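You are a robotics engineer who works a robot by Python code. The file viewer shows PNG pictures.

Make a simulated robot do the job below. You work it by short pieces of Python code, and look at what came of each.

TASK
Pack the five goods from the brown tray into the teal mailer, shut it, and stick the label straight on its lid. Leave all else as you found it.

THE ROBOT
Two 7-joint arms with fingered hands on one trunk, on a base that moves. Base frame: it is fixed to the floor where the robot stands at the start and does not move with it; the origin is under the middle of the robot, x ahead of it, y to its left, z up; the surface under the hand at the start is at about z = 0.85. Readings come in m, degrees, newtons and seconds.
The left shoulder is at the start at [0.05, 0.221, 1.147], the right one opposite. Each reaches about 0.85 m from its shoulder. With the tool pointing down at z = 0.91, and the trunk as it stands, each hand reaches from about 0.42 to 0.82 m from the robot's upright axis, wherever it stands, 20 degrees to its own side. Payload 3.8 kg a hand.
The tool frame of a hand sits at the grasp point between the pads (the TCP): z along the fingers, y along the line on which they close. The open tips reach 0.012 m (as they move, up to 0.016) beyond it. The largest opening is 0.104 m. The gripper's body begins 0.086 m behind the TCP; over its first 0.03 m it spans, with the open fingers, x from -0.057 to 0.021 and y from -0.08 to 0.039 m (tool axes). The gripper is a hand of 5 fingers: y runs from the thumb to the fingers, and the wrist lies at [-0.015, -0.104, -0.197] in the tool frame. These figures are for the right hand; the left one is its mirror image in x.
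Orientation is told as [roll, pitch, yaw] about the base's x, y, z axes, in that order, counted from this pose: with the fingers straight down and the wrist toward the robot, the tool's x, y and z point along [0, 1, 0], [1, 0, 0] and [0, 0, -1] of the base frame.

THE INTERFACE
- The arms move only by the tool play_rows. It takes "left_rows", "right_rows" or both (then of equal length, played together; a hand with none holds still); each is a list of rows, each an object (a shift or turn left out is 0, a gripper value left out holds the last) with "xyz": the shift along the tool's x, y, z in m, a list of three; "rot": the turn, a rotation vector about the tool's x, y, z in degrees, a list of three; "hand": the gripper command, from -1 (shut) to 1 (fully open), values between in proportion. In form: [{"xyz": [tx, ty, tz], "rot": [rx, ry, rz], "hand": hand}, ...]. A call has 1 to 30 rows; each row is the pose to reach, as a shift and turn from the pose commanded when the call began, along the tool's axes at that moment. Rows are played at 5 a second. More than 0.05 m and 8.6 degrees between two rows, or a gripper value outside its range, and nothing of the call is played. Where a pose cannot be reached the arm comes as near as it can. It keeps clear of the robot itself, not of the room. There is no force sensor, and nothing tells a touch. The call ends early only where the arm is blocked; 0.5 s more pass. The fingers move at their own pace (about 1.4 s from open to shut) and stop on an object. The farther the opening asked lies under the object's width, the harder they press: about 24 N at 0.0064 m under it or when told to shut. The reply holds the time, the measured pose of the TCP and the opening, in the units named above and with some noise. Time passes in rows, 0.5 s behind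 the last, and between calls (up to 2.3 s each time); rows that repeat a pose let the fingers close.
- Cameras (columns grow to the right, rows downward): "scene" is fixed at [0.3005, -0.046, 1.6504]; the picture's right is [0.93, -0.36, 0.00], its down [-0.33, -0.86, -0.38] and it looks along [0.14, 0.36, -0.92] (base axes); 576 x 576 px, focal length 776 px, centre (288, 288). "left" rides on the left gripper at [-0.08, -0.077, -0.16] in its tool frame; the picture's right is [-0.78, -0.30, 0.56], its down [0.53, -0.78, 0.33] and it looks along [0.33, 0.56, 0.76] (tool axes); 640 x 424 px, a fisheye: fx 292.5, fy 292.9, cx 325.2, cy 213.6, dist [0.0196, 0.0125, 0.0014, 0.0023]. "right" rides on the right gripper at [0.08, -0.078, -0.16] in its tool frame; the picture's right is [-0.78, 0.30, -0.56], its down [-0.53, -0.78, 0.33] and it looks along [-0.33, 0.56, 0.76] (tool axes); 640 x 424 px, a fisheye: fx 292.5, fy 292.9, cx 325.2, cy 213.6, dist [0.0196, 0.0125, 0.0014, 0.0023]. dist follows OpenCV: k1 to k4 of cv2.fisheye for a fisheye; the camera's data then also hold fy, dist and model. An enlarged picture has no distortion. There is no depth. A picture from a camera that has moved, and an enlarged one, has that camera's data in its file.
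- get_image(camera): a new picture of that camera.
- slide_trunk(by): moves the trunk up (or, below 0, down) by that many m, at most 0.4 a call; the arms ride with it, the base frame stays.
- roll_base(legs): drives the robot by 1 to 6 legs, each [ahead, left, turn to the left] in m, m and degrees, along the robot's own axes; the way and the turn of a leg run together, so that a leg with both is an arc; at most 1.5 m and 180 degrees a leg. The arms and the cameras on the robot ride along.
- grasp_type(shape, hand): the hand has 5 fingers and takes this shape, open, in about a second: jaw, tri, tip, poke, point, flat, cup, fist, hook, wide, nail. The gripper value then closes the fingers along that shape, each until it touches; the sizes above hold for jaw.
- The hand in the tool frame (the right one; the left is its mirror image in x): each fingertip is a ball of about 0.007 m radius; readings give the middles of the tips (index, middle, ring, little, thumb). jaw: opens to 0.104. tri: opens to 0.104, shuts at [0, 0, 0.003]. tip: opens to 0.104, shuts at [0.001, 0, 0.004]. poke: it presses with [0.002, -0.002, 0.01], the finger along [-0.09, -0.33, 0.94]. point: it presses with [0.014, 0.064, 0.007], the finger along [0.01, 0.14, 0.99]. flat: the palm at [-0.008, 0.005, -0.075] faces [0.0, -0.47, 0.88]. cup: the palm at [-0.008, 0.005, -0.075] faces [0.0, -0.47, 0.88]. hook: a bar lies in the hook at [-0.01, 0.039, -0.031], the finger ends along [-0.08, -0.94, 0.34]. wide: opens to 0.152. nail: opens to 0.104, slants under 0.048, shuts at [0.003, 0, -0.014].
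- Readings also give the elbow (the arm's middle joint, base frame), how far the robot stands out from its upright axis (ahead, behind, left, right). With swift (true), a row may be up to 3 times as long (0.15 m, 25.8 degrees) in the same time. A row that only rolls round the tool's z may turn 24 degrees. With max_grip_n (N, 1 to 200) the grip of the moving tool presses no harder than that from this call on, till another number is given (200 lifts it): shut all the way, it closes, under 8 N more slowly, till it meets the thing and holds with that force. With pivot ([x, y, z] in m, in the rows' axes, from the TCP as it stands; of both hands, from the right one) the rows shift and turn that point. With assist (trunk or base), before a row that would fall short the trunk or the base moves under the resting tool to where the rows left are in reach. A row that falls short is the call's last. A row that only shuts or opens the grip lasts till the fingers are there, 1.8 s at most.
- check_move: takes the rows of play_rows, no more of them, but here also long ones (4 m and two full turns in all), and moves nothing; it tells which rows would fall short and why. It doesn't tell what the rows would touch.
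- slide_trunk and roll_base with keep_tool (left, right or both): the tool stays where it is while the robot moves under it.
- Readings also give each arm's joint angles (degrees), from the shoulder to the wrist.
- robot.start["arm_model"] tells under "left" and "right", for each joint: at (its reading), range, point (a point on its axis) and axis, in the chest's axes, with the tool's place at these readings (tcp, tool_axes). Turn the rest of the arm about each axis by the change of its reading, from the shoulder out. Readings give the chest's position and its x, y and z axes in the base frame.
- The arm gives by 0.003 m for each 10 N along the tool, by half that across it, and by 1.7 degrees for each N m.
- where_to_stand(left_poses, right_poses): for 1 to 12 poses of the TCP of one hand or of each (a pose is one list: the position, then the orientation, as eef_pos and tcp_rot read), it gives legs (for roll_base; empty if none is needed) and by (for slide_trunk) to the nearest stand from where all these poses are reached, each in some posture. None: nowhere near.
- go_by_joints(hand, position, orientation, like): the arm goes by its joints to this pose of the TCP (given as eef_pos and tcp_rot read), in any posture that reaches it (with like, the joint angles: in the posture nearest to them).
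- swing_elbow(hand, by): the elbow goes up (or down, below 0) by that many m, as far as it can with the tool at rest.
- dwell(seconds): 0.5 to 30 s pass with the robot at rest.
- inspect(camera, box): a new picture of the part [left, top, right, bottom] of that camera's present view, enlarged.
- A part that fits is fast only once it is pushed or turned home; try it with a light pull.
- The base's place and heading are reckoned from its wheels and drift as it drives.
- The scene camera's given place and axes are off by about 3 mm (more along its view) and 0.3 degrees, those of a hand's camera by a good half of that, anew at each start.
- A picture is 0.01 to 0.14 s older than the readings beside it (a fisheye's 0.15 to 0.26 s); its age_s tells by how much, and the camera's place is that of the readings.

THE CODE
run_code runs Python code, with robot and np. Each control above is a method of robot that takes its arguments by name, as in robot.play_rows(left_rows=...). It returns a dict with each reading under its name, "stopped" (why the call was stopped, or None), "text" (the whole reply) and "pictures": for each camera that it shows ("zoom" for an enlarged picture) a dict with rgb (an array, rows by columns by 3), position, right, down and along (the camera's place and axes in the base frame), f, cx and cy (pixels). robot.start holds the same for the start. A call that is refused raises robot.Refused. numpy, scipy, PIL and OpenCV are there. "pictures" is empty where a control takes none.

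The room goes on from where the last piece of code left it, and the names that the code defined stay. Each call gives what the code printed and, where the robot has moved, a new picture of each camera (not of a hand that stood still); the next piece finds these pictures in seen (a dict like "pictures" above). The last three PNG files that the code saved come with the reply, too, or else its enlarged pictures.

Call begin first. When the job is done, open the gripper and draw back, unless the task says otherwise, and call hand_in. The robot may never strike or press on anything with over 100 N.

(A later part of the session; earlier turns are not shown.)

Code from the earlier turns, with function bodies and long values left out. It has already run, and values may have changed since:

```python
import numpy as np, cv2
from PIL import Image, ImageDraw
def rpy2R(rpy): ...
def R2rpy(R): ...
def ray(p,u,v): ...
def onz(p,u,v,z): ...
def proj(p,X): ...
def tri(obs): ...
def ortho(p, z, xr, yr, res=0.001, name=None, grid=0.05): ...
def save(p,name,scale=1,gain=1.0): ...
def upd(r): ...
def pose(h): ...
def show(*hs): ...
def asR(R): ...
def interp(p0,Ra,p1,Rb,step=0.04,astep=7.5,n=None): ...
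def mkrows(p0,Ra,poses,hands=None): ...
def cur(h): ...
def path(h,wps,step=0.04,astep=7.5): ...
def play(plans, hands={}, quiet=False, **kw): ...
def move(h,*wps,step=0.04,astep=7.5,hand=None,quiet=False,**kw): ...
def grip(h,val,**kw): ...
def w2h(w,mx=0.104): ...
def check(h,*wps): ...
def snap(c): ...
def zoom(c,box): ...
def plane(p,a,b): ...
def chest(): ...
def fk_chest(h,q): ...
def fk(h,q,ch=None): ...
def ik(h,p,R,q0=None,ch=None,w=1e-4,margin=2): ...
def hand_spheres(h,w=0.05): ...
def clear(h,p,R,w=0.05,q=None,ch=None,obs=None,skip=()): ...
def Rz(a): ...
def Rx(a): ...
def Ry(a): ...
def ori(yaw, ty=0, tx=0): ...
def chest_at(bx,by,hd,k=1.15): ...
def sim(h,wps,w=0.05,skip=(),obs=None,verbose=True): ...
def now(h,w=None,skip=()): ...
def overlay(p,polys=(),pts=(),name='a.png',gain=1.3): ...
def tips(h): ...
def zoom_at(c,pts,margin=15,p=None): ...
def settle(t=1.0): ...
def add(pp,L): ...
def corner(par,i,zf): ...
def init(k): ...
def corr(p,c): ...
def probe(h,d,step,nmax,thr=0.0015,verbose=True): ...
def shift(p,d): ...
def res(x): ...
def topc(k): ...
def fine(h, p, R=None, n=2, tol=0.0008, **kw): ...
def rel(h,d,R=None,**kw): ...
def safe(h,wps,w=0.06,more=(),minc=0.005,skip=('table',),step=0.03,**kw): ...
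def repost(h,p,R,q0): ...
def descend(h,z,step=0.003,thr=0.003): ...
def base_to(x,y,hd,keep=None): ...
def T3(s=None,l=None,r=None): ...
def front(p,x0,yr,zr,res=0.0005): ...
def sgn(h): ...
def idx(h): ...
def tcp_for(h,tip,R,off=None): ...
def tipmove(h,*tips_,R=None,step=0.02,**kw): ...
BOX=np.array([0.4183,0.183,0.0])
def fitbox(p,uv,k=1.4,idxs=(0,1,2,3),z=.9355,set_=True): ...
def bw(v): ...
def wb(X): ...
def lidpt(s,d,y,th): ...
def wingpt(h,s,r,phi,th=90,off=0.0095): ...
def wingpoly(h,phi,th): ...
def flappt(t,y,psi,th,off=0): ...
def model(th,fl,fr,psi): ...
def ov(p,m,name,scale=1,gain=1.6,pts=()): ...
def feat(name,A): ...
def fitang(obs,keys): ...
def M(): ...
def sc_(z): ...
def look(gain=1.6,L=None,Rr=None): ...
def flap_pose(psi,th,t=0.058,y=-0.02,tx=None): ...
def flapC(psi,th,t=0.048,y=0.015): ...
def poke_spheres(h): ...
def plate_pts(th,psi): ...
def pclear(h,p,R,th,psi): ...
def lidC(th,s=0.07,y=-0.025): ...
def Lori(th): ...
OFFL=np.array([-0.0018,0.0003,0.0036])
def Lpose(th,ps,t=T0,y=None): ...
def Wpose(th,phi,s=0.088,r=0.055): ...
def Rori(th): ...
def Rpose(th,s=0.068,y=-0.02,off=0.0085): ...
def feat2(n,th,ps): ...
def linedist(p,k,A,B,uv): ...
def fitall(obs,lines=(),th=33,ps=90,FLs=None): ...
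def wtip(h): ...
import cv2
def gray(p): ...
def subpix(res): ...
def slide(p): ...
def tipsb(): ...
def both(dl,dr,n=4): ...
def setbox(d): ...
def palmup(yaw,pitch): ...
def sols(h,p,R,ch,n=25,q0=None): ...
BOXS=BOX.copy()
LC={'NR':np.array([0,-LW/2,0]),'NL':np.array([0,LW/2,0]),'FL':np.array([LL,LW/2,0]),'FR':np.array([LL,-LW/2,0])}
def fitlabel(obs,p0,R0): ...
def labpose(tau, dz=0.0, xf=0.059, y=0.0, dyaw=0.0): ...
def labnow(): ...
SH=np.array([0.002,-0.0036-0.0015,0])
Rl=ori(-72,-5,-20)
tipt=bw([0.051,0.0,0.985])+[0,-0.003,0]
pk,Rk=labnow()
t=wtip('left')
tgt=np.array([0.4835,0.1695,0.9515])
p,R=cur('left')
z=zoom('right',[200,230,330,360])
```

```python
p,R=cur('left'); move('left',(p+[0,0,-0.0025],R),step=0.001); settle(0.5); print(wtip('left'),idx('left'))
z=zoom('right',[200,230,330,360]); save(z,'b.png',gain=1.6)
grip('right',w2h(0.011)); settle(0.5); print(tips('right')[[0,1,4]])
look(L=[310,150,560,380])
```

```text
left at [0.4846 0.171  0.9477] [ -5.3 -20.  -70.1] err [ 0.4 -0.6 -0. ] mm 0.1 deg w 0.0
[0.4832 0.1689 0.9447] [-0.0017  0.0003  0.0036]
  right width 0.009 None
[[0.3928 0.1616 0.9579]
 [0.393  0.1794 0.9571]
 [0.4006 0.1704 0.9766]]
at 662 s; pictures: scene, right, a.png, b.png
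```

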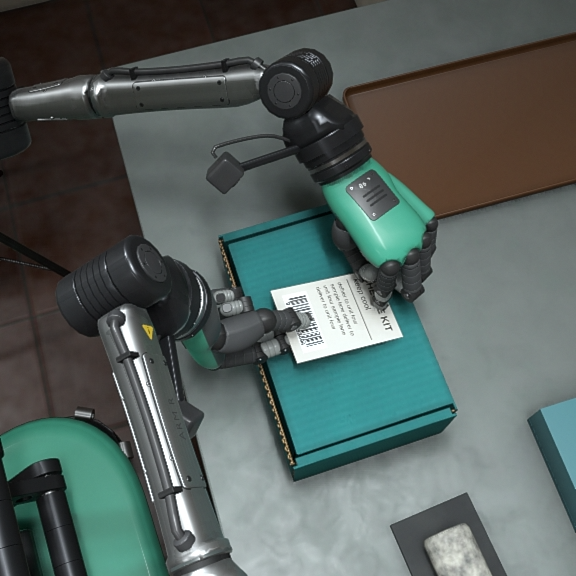

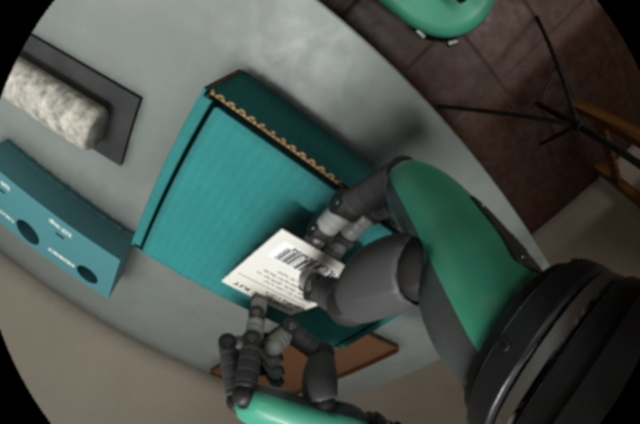

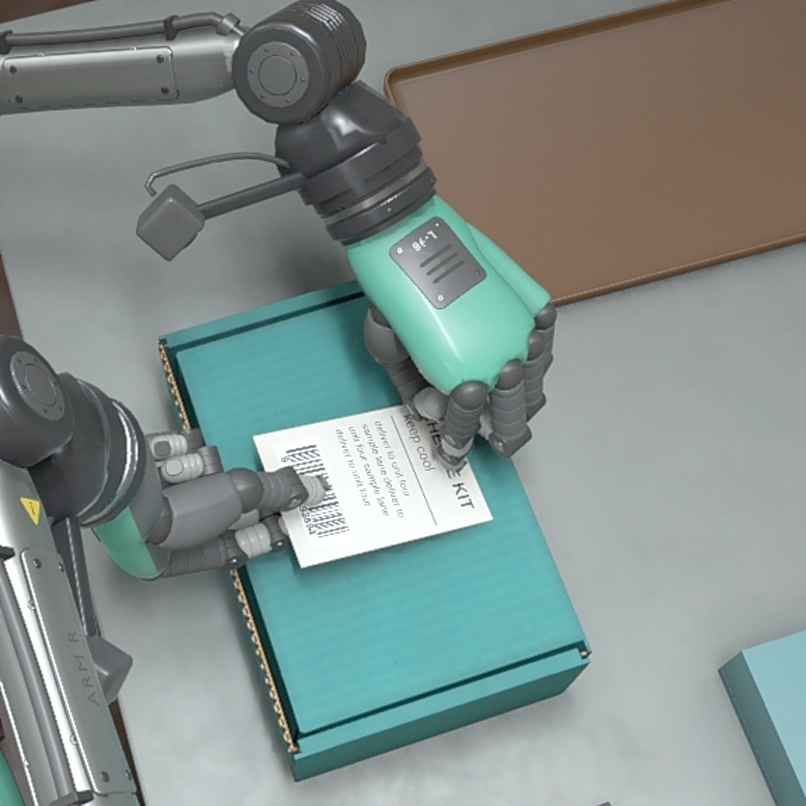

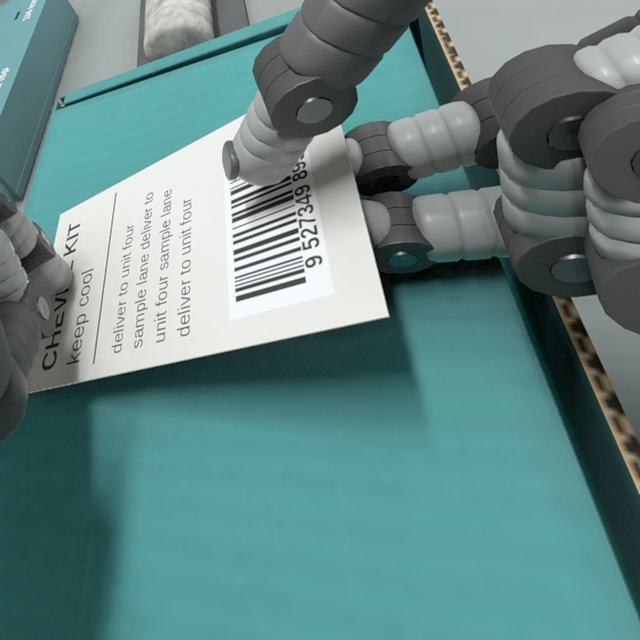

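```python
ub=Rz(BOX[2])@np.array([1.,0,0])
both([0,0,-0.0008],-0.012*ub,4)
both([0,0,-0.002],-0.016*ub,5)
p,R=cur('right'); move('right',(p-0.02*ub+[0,0,0.005],R),step=0.008); settle()
look(L=[310,150,560,380]); print(wtip('left'),idx('left'))
```

```text
left at [0.4858 0.1719 0.9469] [ -5.4 -20.  -70.1] err [ 1.6  0.3 -0. ] mm 0.1 deg w 0.0
  right at [0.3825 0.172  0.9683] [ -4.5  65.  173. ] err [0.  1.2 0.4] mm 0.2 deg w 0.009
  left at [0.4835 0.1716 0.9452] [ -5.3 -20.  -70.2] err [-0.7  0.   0.3] mm 0.1 deg w 0.0
  right at [0.3659 0.1732 0.9689] [ -4.4  65.  173.1] err [-0.6  1.7  1. ] mm 0.2 deg w 0.0101
  right at [0.3473 0.1741 0.972 ] [ -4.5  65.  173. ] err [ 0.8  1.7 -0.9] mm 0.2 deg w 0.0112
[0.4824 0.1712 0.9421] [-0.0031 -0.0017  0.0024]
at 666 s; pictures: scene, right, a.png, b.png
```

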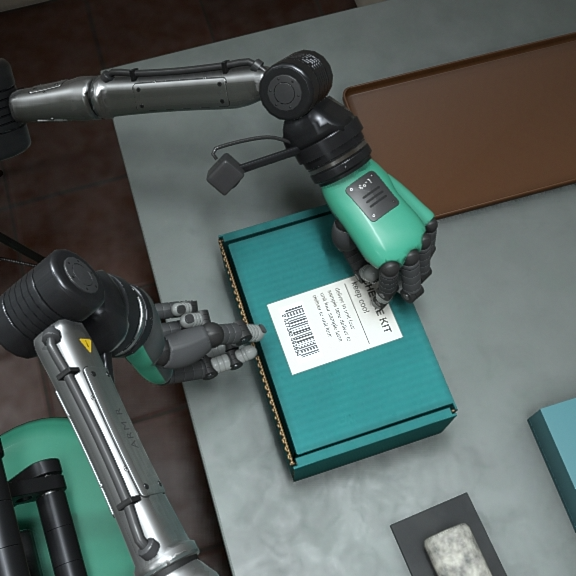

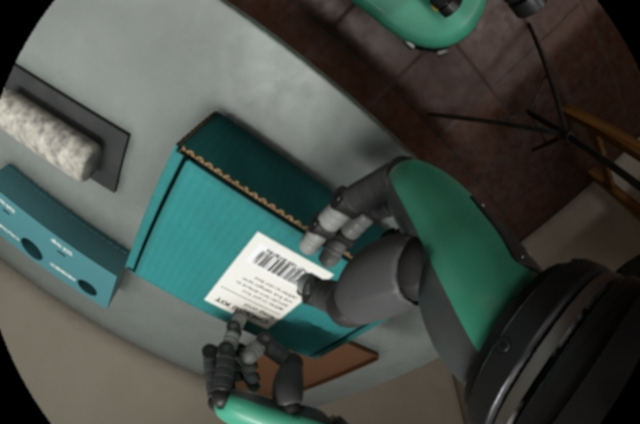

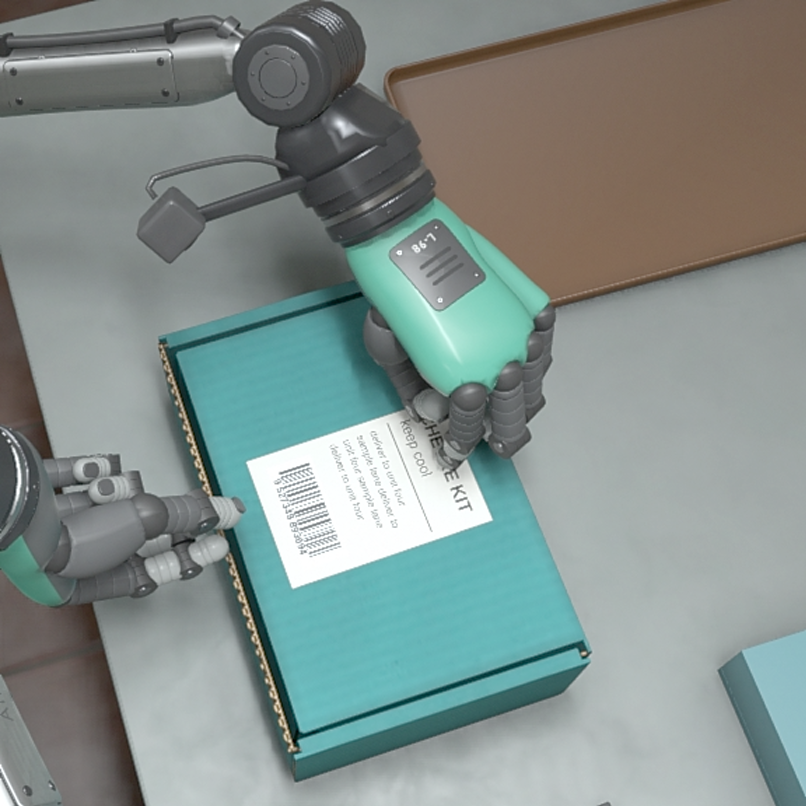

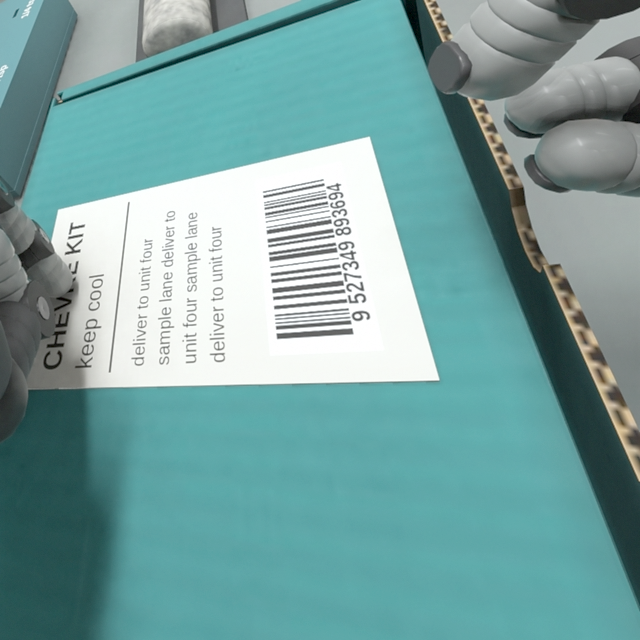

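```python
p,R=cur('right')
safe('right',[(p+[-0.005,-0.02,0.05],R),(np.array([0.40,-0.04,1.06]),palmup(15,25))],w=0.012,skip=(),step=0.02)
Rl=cur('left')[1]
def press(bx,by,zs,depth=0.004,hover=0.012):
    X=bw([bx,by,zs+0.0075])+[0,-0.003,0]
    p0=cur('left')[0]; move('left',(np.array([p0[0],p0[1],max(p0[2],X[2]+hover+0.0033)]),Rl),step=0.004,quiet=True)
    top=X-Rl@OFFL
    move('left',(top+[0,0,hover],Rl),step=0.012,quiet=True); settle(0.5); e0=pose('left')[0][2]-cur('left')[0][2]
    move('left',(top+[0,0,0.002],Rl),step=0.003,quiet=True)
    move('left',(top-[0,0,depth],Rl),step=0.0012,quiet=True); settle(0.8)
    print((bx,by),'lag mm',round((pose('left')[0][2]-cur('left')[0][2]-e0)*1000,1),'tip',wb(wtip('left')).round(4),'defl',np.round((idx('left')-OFFL)*1000,1))
p,R=cur('left'); move('left',(p+[0,0,-0.0025],R),step=0.001); settle(0.8); print(wb(wtip('left')),idx('left'))
press(0.002,0.0,0.9345,0.005)
look(L=[310,150,560,380],Rr=[330,120,560,350])
```

```text
sim right min (0.037, 'box', 21, array([0.344, 0.162, 0.998]), np.float64(0.0)) maxerr 0.0 qend [  98.   65.  -75.  126.   79.  -82. -134.] elb [ 0.089 -0.328  1.165]
  right at [ 0.3991 -0.0392  1.0605] [  -0.3   65.1 -165.2] err [-0.9  0.8  0.5] mm 0.2 deg w 0.0113
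clear right [('box', (0.119, 15)), ('cheese', (0.136, 21)), ('table', (0.179, 18))] q [97.3, 64.5, -74.7, 125.9, 78.7, -82.6, -134.0] elb [0.0929, -0.3306, 1.164]
  left at [0.4841 0.1729 0.9443] [ -5.3 -20.1 -70.1] err [-0.1  1.3  1.9] mm 0.2 deg w 0.0
[ 0.0532 -0.0046  0.9427] [-0.0027  0.0039  0.0029]
(0.002, 0.0) lag mm 3.1 tip [ 0.0026 -0.0037  0.9401] defl [-0.5  1.2 -0.2]
at 678 s; pictures: scene, right, left, a.png, b.png, c.png
```

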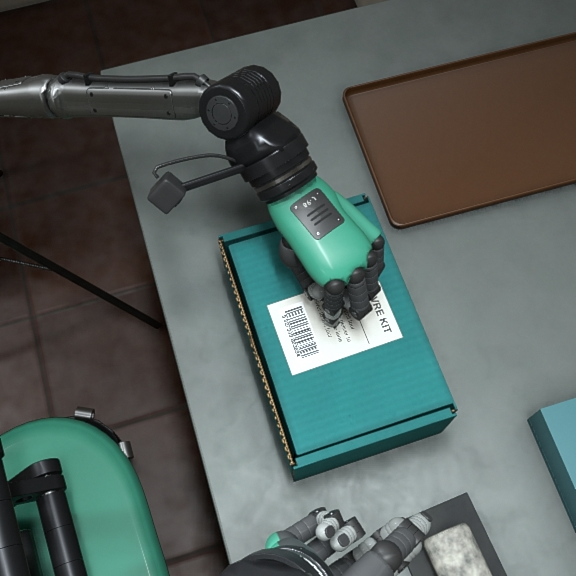

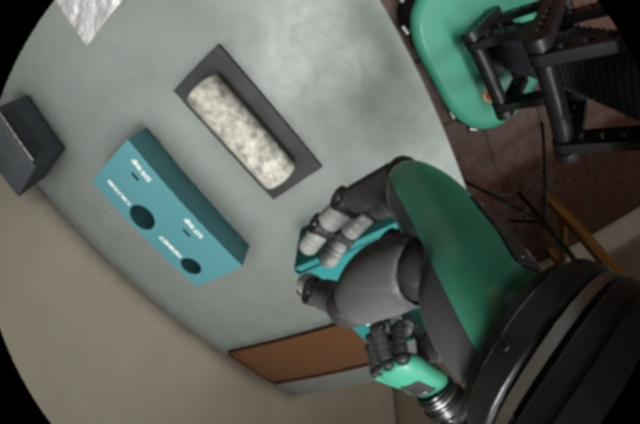

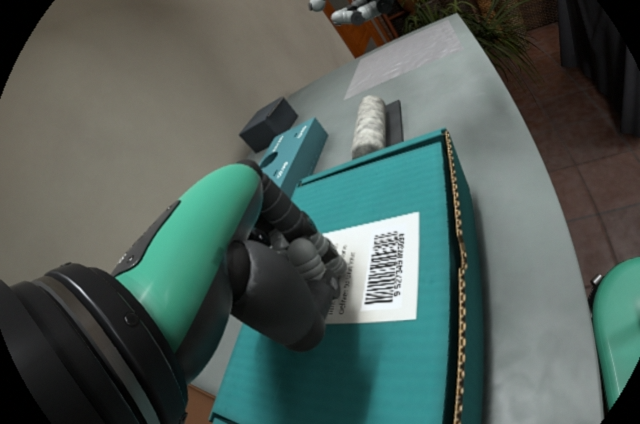

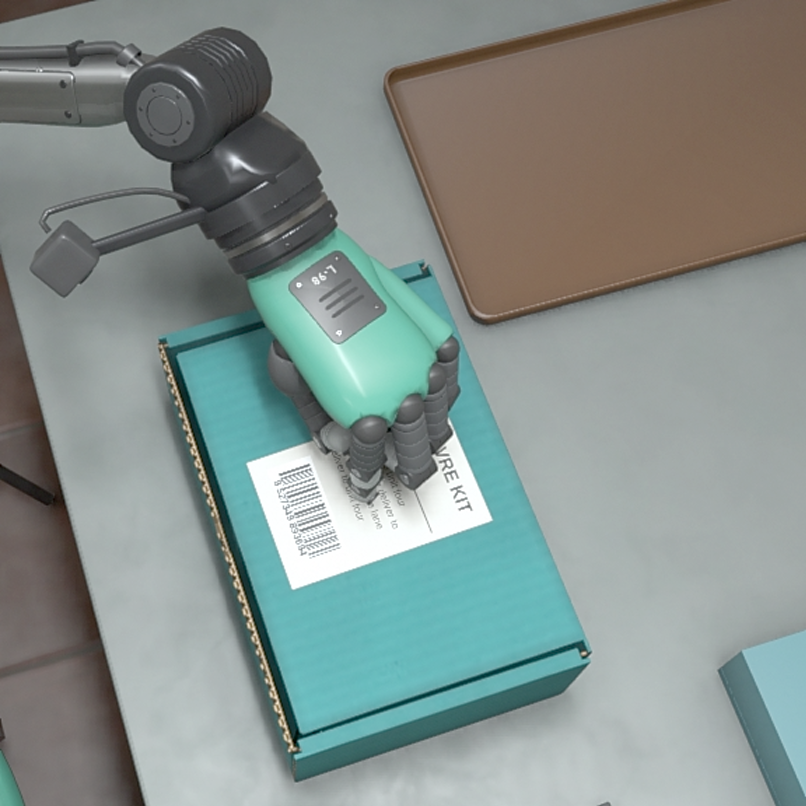

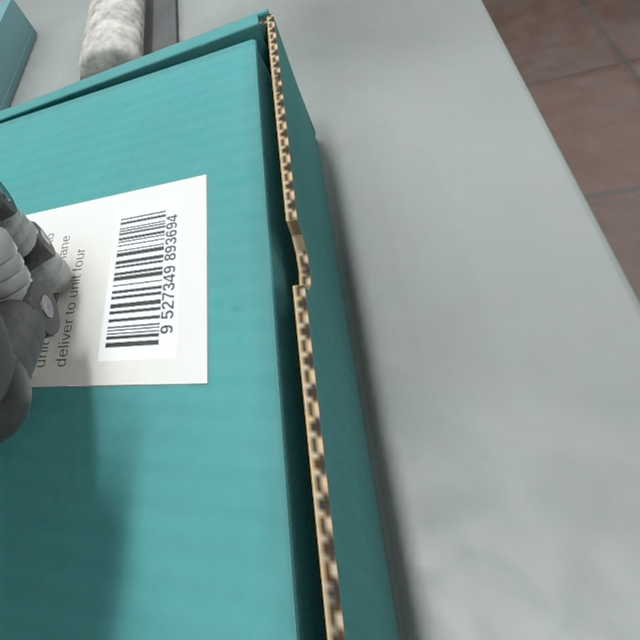

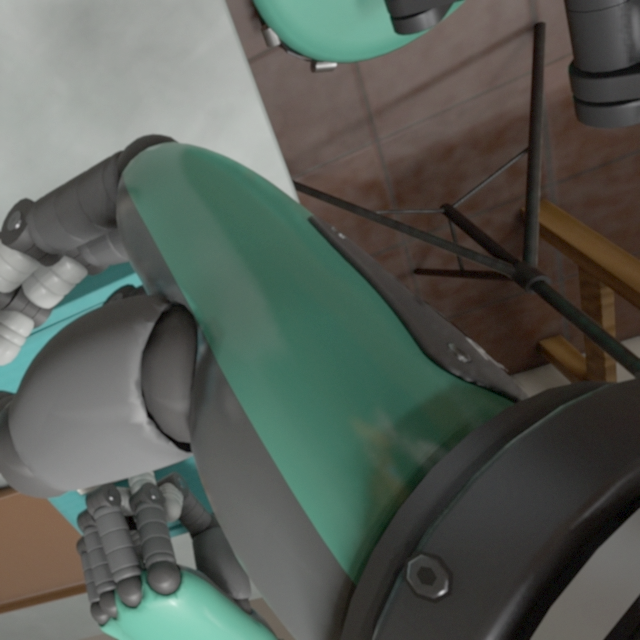

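```python
for bx,by in ((-0.042,0.0),(-0.042,-0.026),(0.003,-0.026),(0.048,-0.026),(0.048,0.0),(0.048,0.026),(0.003,0.026),(-0.042,0.026),(-0.02,0),(0.025,0)):
    press(bx,by,0.9326+0.04*bx,0.0035,hover=0.010)
p,R=cur('left'); move('left',(p+[0,0,0.03],R),step=0.008)
safe('left',[(np.array([0.47,0.40,1.08]),ori(-55,-5,-30))],skip=())
settle(); look(L=[405,90,605,290]); setbox(slide(zS))
```

```text
(-0.042, 0.0) lag mm 3.6 tip [-0.0421 -0.0034  0.9375] defl [-0.3 -1.7 -0.6]
(-0.042, -0.026) lag mm 1.8 tip [-0.0426 -0.0294  0.936 ] defl [-1.1 -0.9 -0.7]
(0.003, -0.026) lag mm 3.5 tip [ 0.0028 -0.0309  0.9403] defl [-0.3  1.  -1.3]
(0.048, -0.026) lag mm 1.2 tip [ 0.0484 -0.0289  0.9413] defl [-0.5  1.2 -0.8]
(0.048, 0.0) lag mm 2.9 tip [ 0.0489 -0.0018  0.9409] defl [-0.3 -0.6 -0.7]
(0.048, 0.026) lag mm 2.4 tip [0.0485 0.0231 0.9413] defl [-0.3  0.7 -0.8]
(0.003, 0.026) lag mm 2.9 tip [0.0041 0.023  0.9404] defl [-0.3  0.7 -0.8]
(-0.042, 0.026) lag mm 2.9 tip [-0.0418  0.022   0.9382] defl [-0.3  0.7 -0.8]
  left at [0.4133 0.1742 0.9428] [ -5.4 -20.1 -70.1] err [ 1.3 -0.5  3.9] mm 0.2 deg w 0.0
(-0.02, 0) lag mm 4.0 tip [-0.0187 -0.0038  0.9407] defl [-0.3  0.7 -0.8]
(0.025, 0) lag mm 3.0 tip [ 0.0267 -0.0044  0.9405] defl [-0.3  0.7 -0.8]
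  left at [0.4584 0.1728 0.9712] [ -5.4 -19.9 -70.1] err [1.5 0.1 0.5] mm 0.1 deg w 0.0
sim left min (0.018, 'box', 33, array([0.458, 0.198, 0.983]), np.float64(0.0)) maxerr 0.0 qend [ 52.  55. -17.  89. 107. -69. -38.] elb [0.088 0.597 1.051]
  left at [0.4699 0.4003 1.0805] [ -6.1 -30.  -51.8] err [-0.1  0.3  0.5] mm 0.3 deg w 0.0
clear left [('box', (0.158, 21)), ('tray', (0.209, 33)), ('table', (0.215, 33))] q [52.6, 55.1, -18.4, 88.6, 107.4, -67.9, -37.4] elb [0.0885, 0.5988, 1.0547]
FR slide mm [-4.5 -1.2] 0.97
BL slide mm [-1.6 -4. ] 0.78
BOX [ 0.4305  0.1747 -2.6268]
at 739 s; pictures: scene, left, a.png, b.png
```

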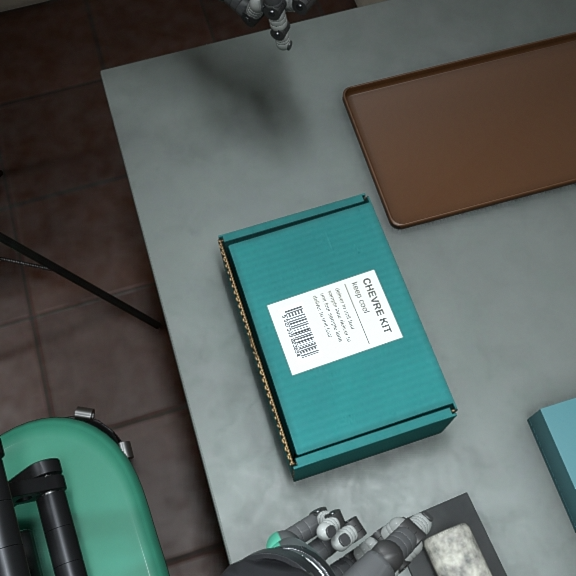

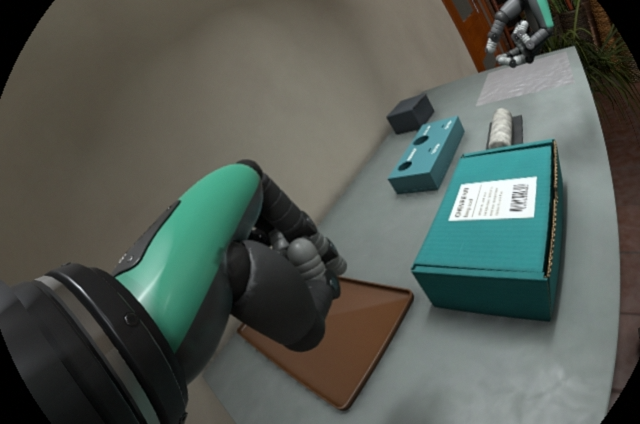

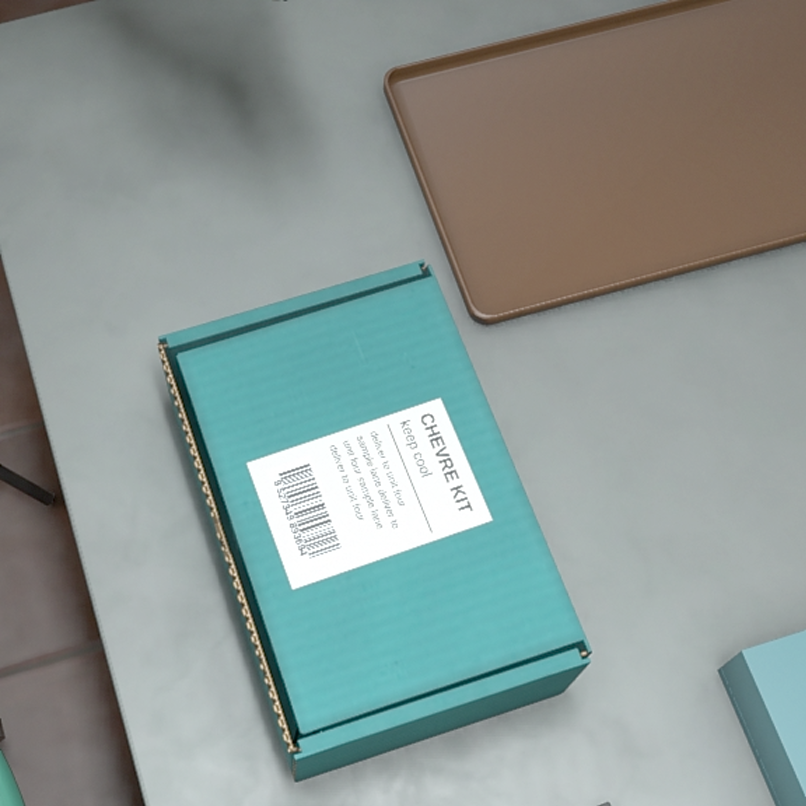

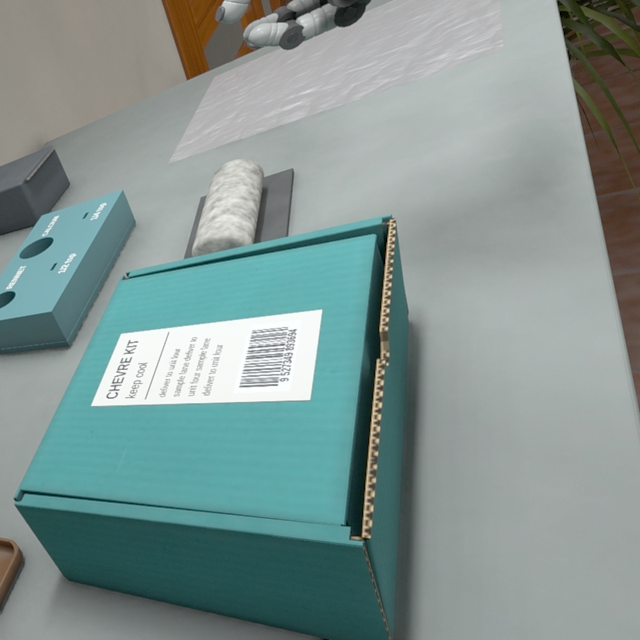

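```python
zBefore=zoom('scene',[250,255,420,390]); zBefore=sc_(zBefore)
safe('left',[(bw([0.003,0.06,1.0])-Rl@OFFL,Rl),(bw([0.003,0.0,0.96])-Rl@OFFL,Rl)],skip=('box',),step=0.02)
press(0.003,0.0,0.9327,0.0055); settle(2)
p,R=cur('left'); move('left',(p+[0,0,0.0035],R),step=0.001)
p,R=cur('left'); move('left',(p+0.012*ub+[0,0,0.0005],R),step=0.0015); settle(0.5)
print(wb(wtip('left')),idx('left')-OFFL)
p,R=cur('left'); move('left',(p+[0,0,0.03],R),step=0.006)
safe('left',[(np.array([0.47,0.40,1.08]),ori(-55,-5,-30))],skip=())
settle(); zAfter=sc_(zoom('scene',[250,255,420,390])); save(zBefore,'b.png',gain=1.2); save(zAfter,'c.png',gain=1.2)
look(); setbox(slide(zS))
def labrect(z):
    g=gray(z); m=(g>0.5*(np.percentile(g,99)+np.percentile(g,20))).astype(np.uint8)
    m=cv2.morphologyEx(m,cv2.MORPH_CLOSE,np.ones((9,9),np.uint8))
    c=max(cv2.findContours(m,cv2.RETR_EXTERNAL,cv2.CHAIN_APPROX_NONE)[0],key=cv2.contourArea)[:,0]
    P=np.array([onz(z,a,b,0.9335)[:2] for a,b in c])*1000
    return cv2.minAreaRect(P.astype(np.float32))
print(labrect(zBefore)); print(labrect(zAfter))
```

```text
sim left min (0.089, 'table', 33, array([0.435, 0.177, 0.963]), np.float64(0.0)) maxerr 0.0 qend [ 56.  35. -40.  93.  90. -65. -33.] elb [0.148 0.514 1.009]
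  left at [0.4354 0.1767 0.9632] [ -5.5 -19.7 -70. ] err [0.4 0.  0.1] mm 0.3 deg w 0.0
clear left [('table', (0.099, 33)), ('tray', (0.155, 15)), ('cheese', (0.178, 21))] q [56.3, 34.0, -40.2, 92.8, 89.9, -65.3, -32.8] elb [0.1507, 0.5111, 1.0069]
  left at [0.4349 0.1746 0.9429] [ -5.3 -20.  -70. ] err [-0.1  0.9  5.1] mm 0.2 deg w 0.0
(0.003, 0.0) lag mm 7.2 tip [ 0.003  -0.0025  0.9409] defl [-0.3  0.7 -0.8]
  left at [0.4362 0.1724 0.9427] [ -5.4 -19.9 -70.1] err [ 1.2 -1.3  1.4] mm 0.1 deg w 0.0
  left at [0.4471 0.1744 0.9434] [ -5.4 -19.8 -70.1] err [0.1 1.3 1.6] mm 0.2 deg w 0.0
[ 0.0154 -0.0022  0.9415] [-0.0002  0.0009 -0.001 ]
  left at [0.449  0.1731 0.9715] [ -5.4 -19.6 -70. ] err [ 2.  -0.  -0.3] mm 0.4 deg w 0.0
sim left min (0.019, 'box', 33, array([0.45 , 0.198, 0.984]), np.float64(0.0)) maxerr 0.0 qend [ 52.  54. -17.  89. 106. -69. -38.] elb [0.089 0.596 1.049]
  left at [0.4703 0.4004 1.0814] [ -5.8 -29.9 -52. ] err [0.3 0.4 1.4] mm 0.1 deg w 0.0
clear left [('box', (0.158, 21)), ('tray', (0.21, 33)), ('table', (0.216, 41))] q [52.4, 54.5, -17.8, 88.4, 106.8, -68.4, -37.4] elb [0.089, 0.5974, 1.05]
FR slide mm [-4.5 -1.2] 0.97
BL slide mm [-1.6 -4. ] 0.78
BOX [ 0.4305  0.1747 -2.6302]
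((434.1809387207031, 177.21914672851562), (75.86322784423828, 114.7585220336914), 88.81326293945312)
((434.2012023925781, 177.18359375), (75.77854919433594, 114.75721740722656), 88.78985595703125)
at 757 s; pictures: scene, b.png, c.png, a.png
```

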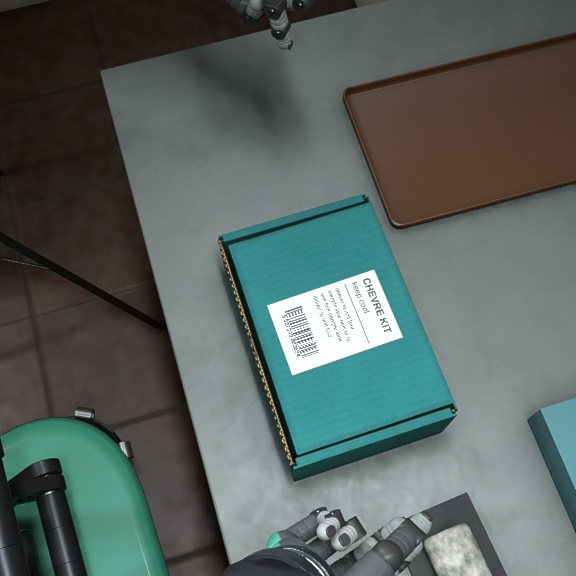

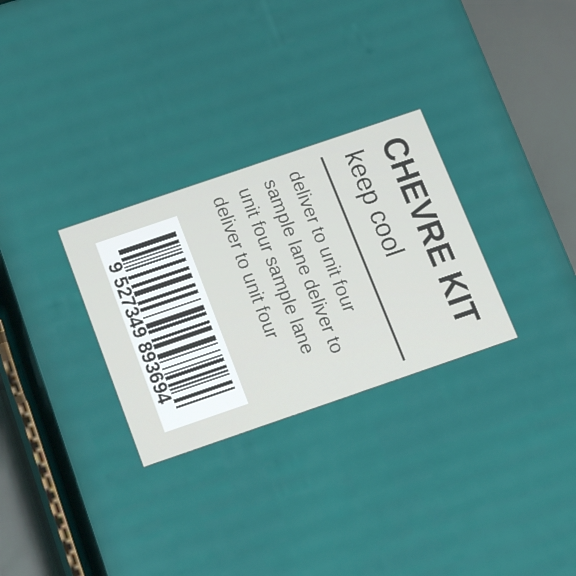

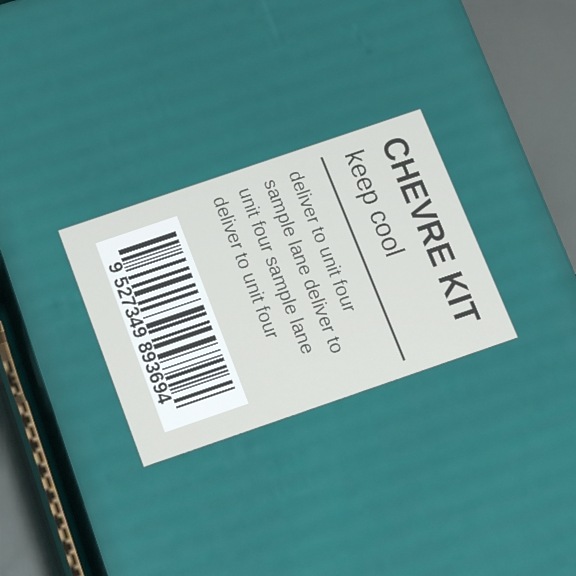

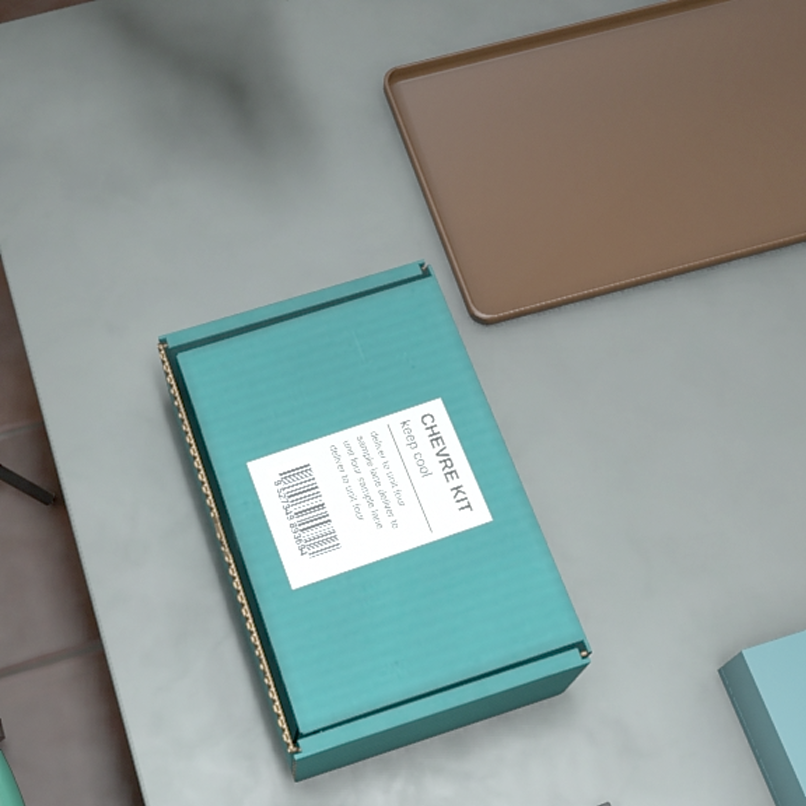

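```python
safe('right',[(np.array([0.42,-0.14,1.10]),palmup(10,20))],w=0.012,skip=(),step=0.02)
upd(robot.grasp_type(shape='jaw',hand='right')); upd(robot.grasp_type(shape='jaw',hand='left'))
settle(20); show()
s0=robot.start['pictures']['scene']['rgb']; s1=snap('scene')['rgb']
Image.fromarray(np.hstack([s0,s1]).astype(np.uint8)).save('b.png')
look(L=[405,90,605,290]); import shutil; shutil.copy('b.png','c.png'); Image.fromarray(np.hstack([s0,s1]).astype(np.uint8)).save('b.png')
setbox(slide(zS)); print(labrect(sc_(zoom('scene',[250,255,420,390]))))
```

```text
sim right min (0.138, 'box', 15, array([ 0.405, -0.065,  1.07 ]), np.float64(0.0)) maxerr 0.0 qend [  99.   77.  -72.  122.   82.  -79. -145.] elb [ 0.031 -0.356  1.169]
  right at [ 0.4199 -0.1401  1.0995] [   0.8   70.2 -169.3] err [-0.1 -0.1 -0.5] mm 0.3 deg w 0.0113
clear right [('cheese', (0.165, 18)), ('box', (0.203, 15)), ('table', (0.214, 24))] q [97.1, 76.8, -69.9, 121.6, 81.5, -79.6, -145.4] elb [0.0284, -0.3545, 1.1661]
left [0.4703, 0.4002, 1.0814] [-5.9, -29.9, -51.9] w 0.101 q [52.5, 54.5, -17.8, 88.4, 106.8, -68.4, -37.4] elb [0.0892, 0.5988, 1.0496]
right [0.4202, -0.14, 1.1] [0.9, 70.2, -169.1] w 0.1029 q [97.1, 76.8, -69.9, 121.6, 81.4, -79.6, -145.4] elb [0.0327, -0.3553, 1.1666]
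t 781.0 base [-0.1061, 0.145, -0.2] trunk [-0.234, 0.223] stopped None
FR slide mm [-4.5 -1.2] 0.98
BL slide mm [-1.6 -4. ] 0.78
BOX [ 0.4305  0.1747 -2.6307]
((434.193603515625, 177.1837615966797), (75.77854919433594, 114.74205017089844), 88.78985595703125)
at 781 s; pictures: scene, right, left, a.png, c.png, b.png
```

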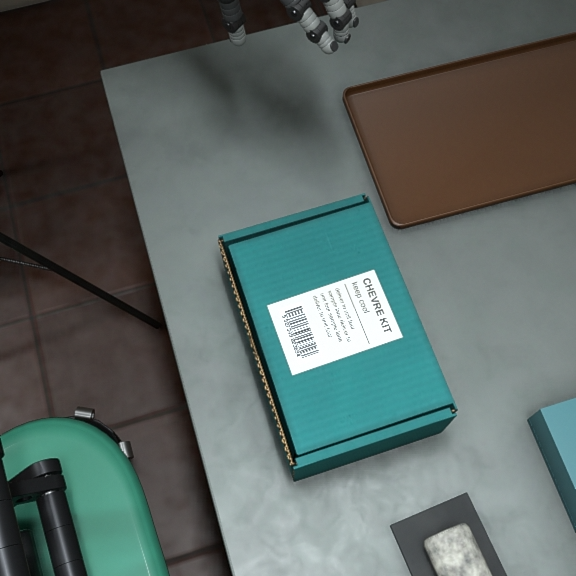

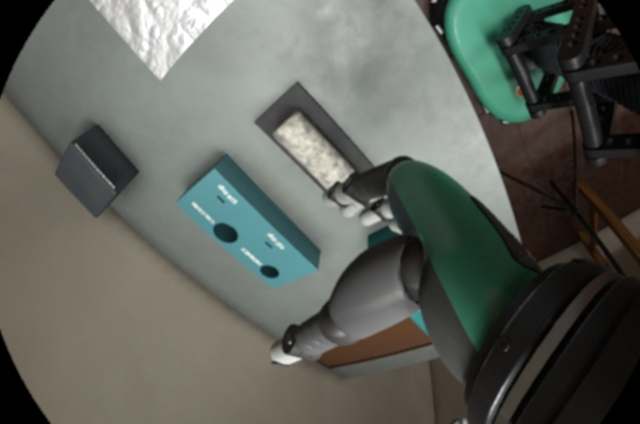

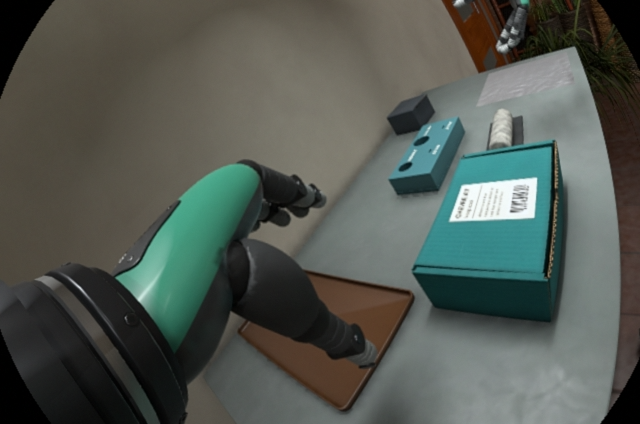

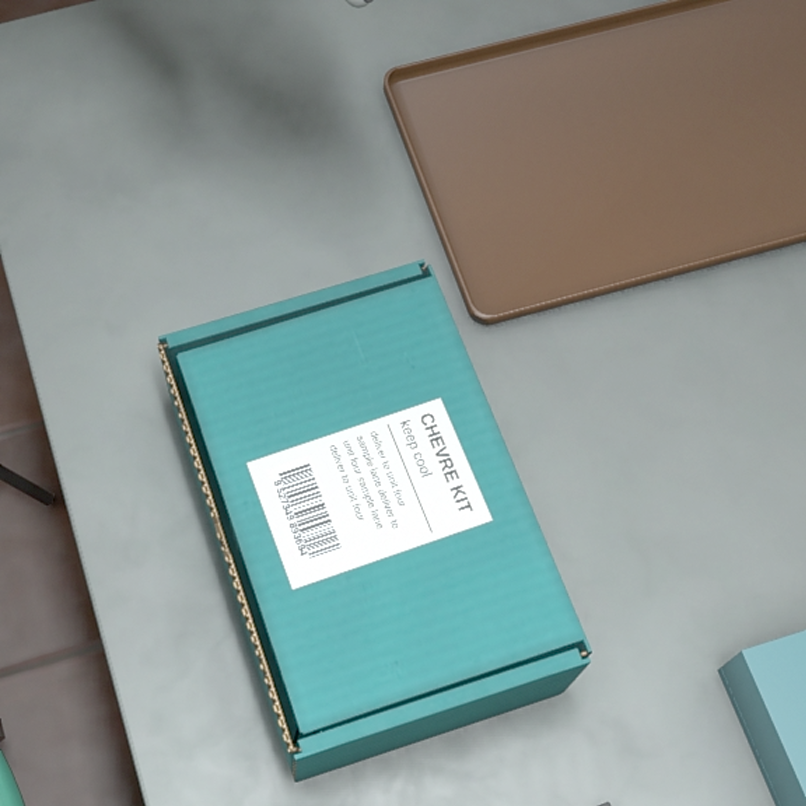

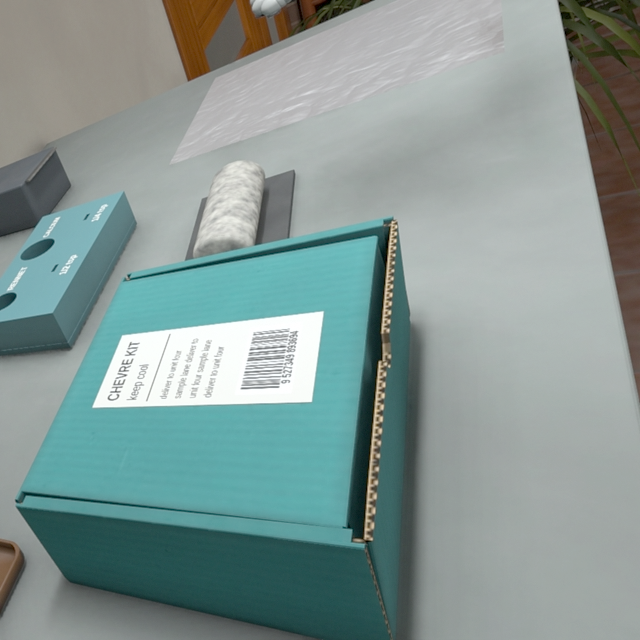

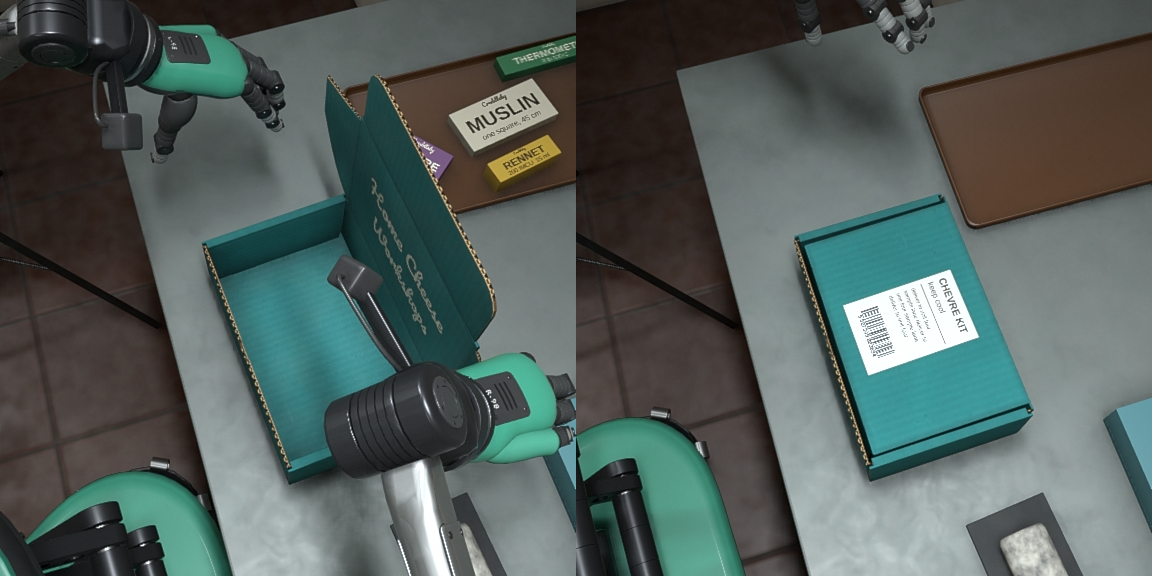

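Request:
hand_in()

```text
Handed in.
```

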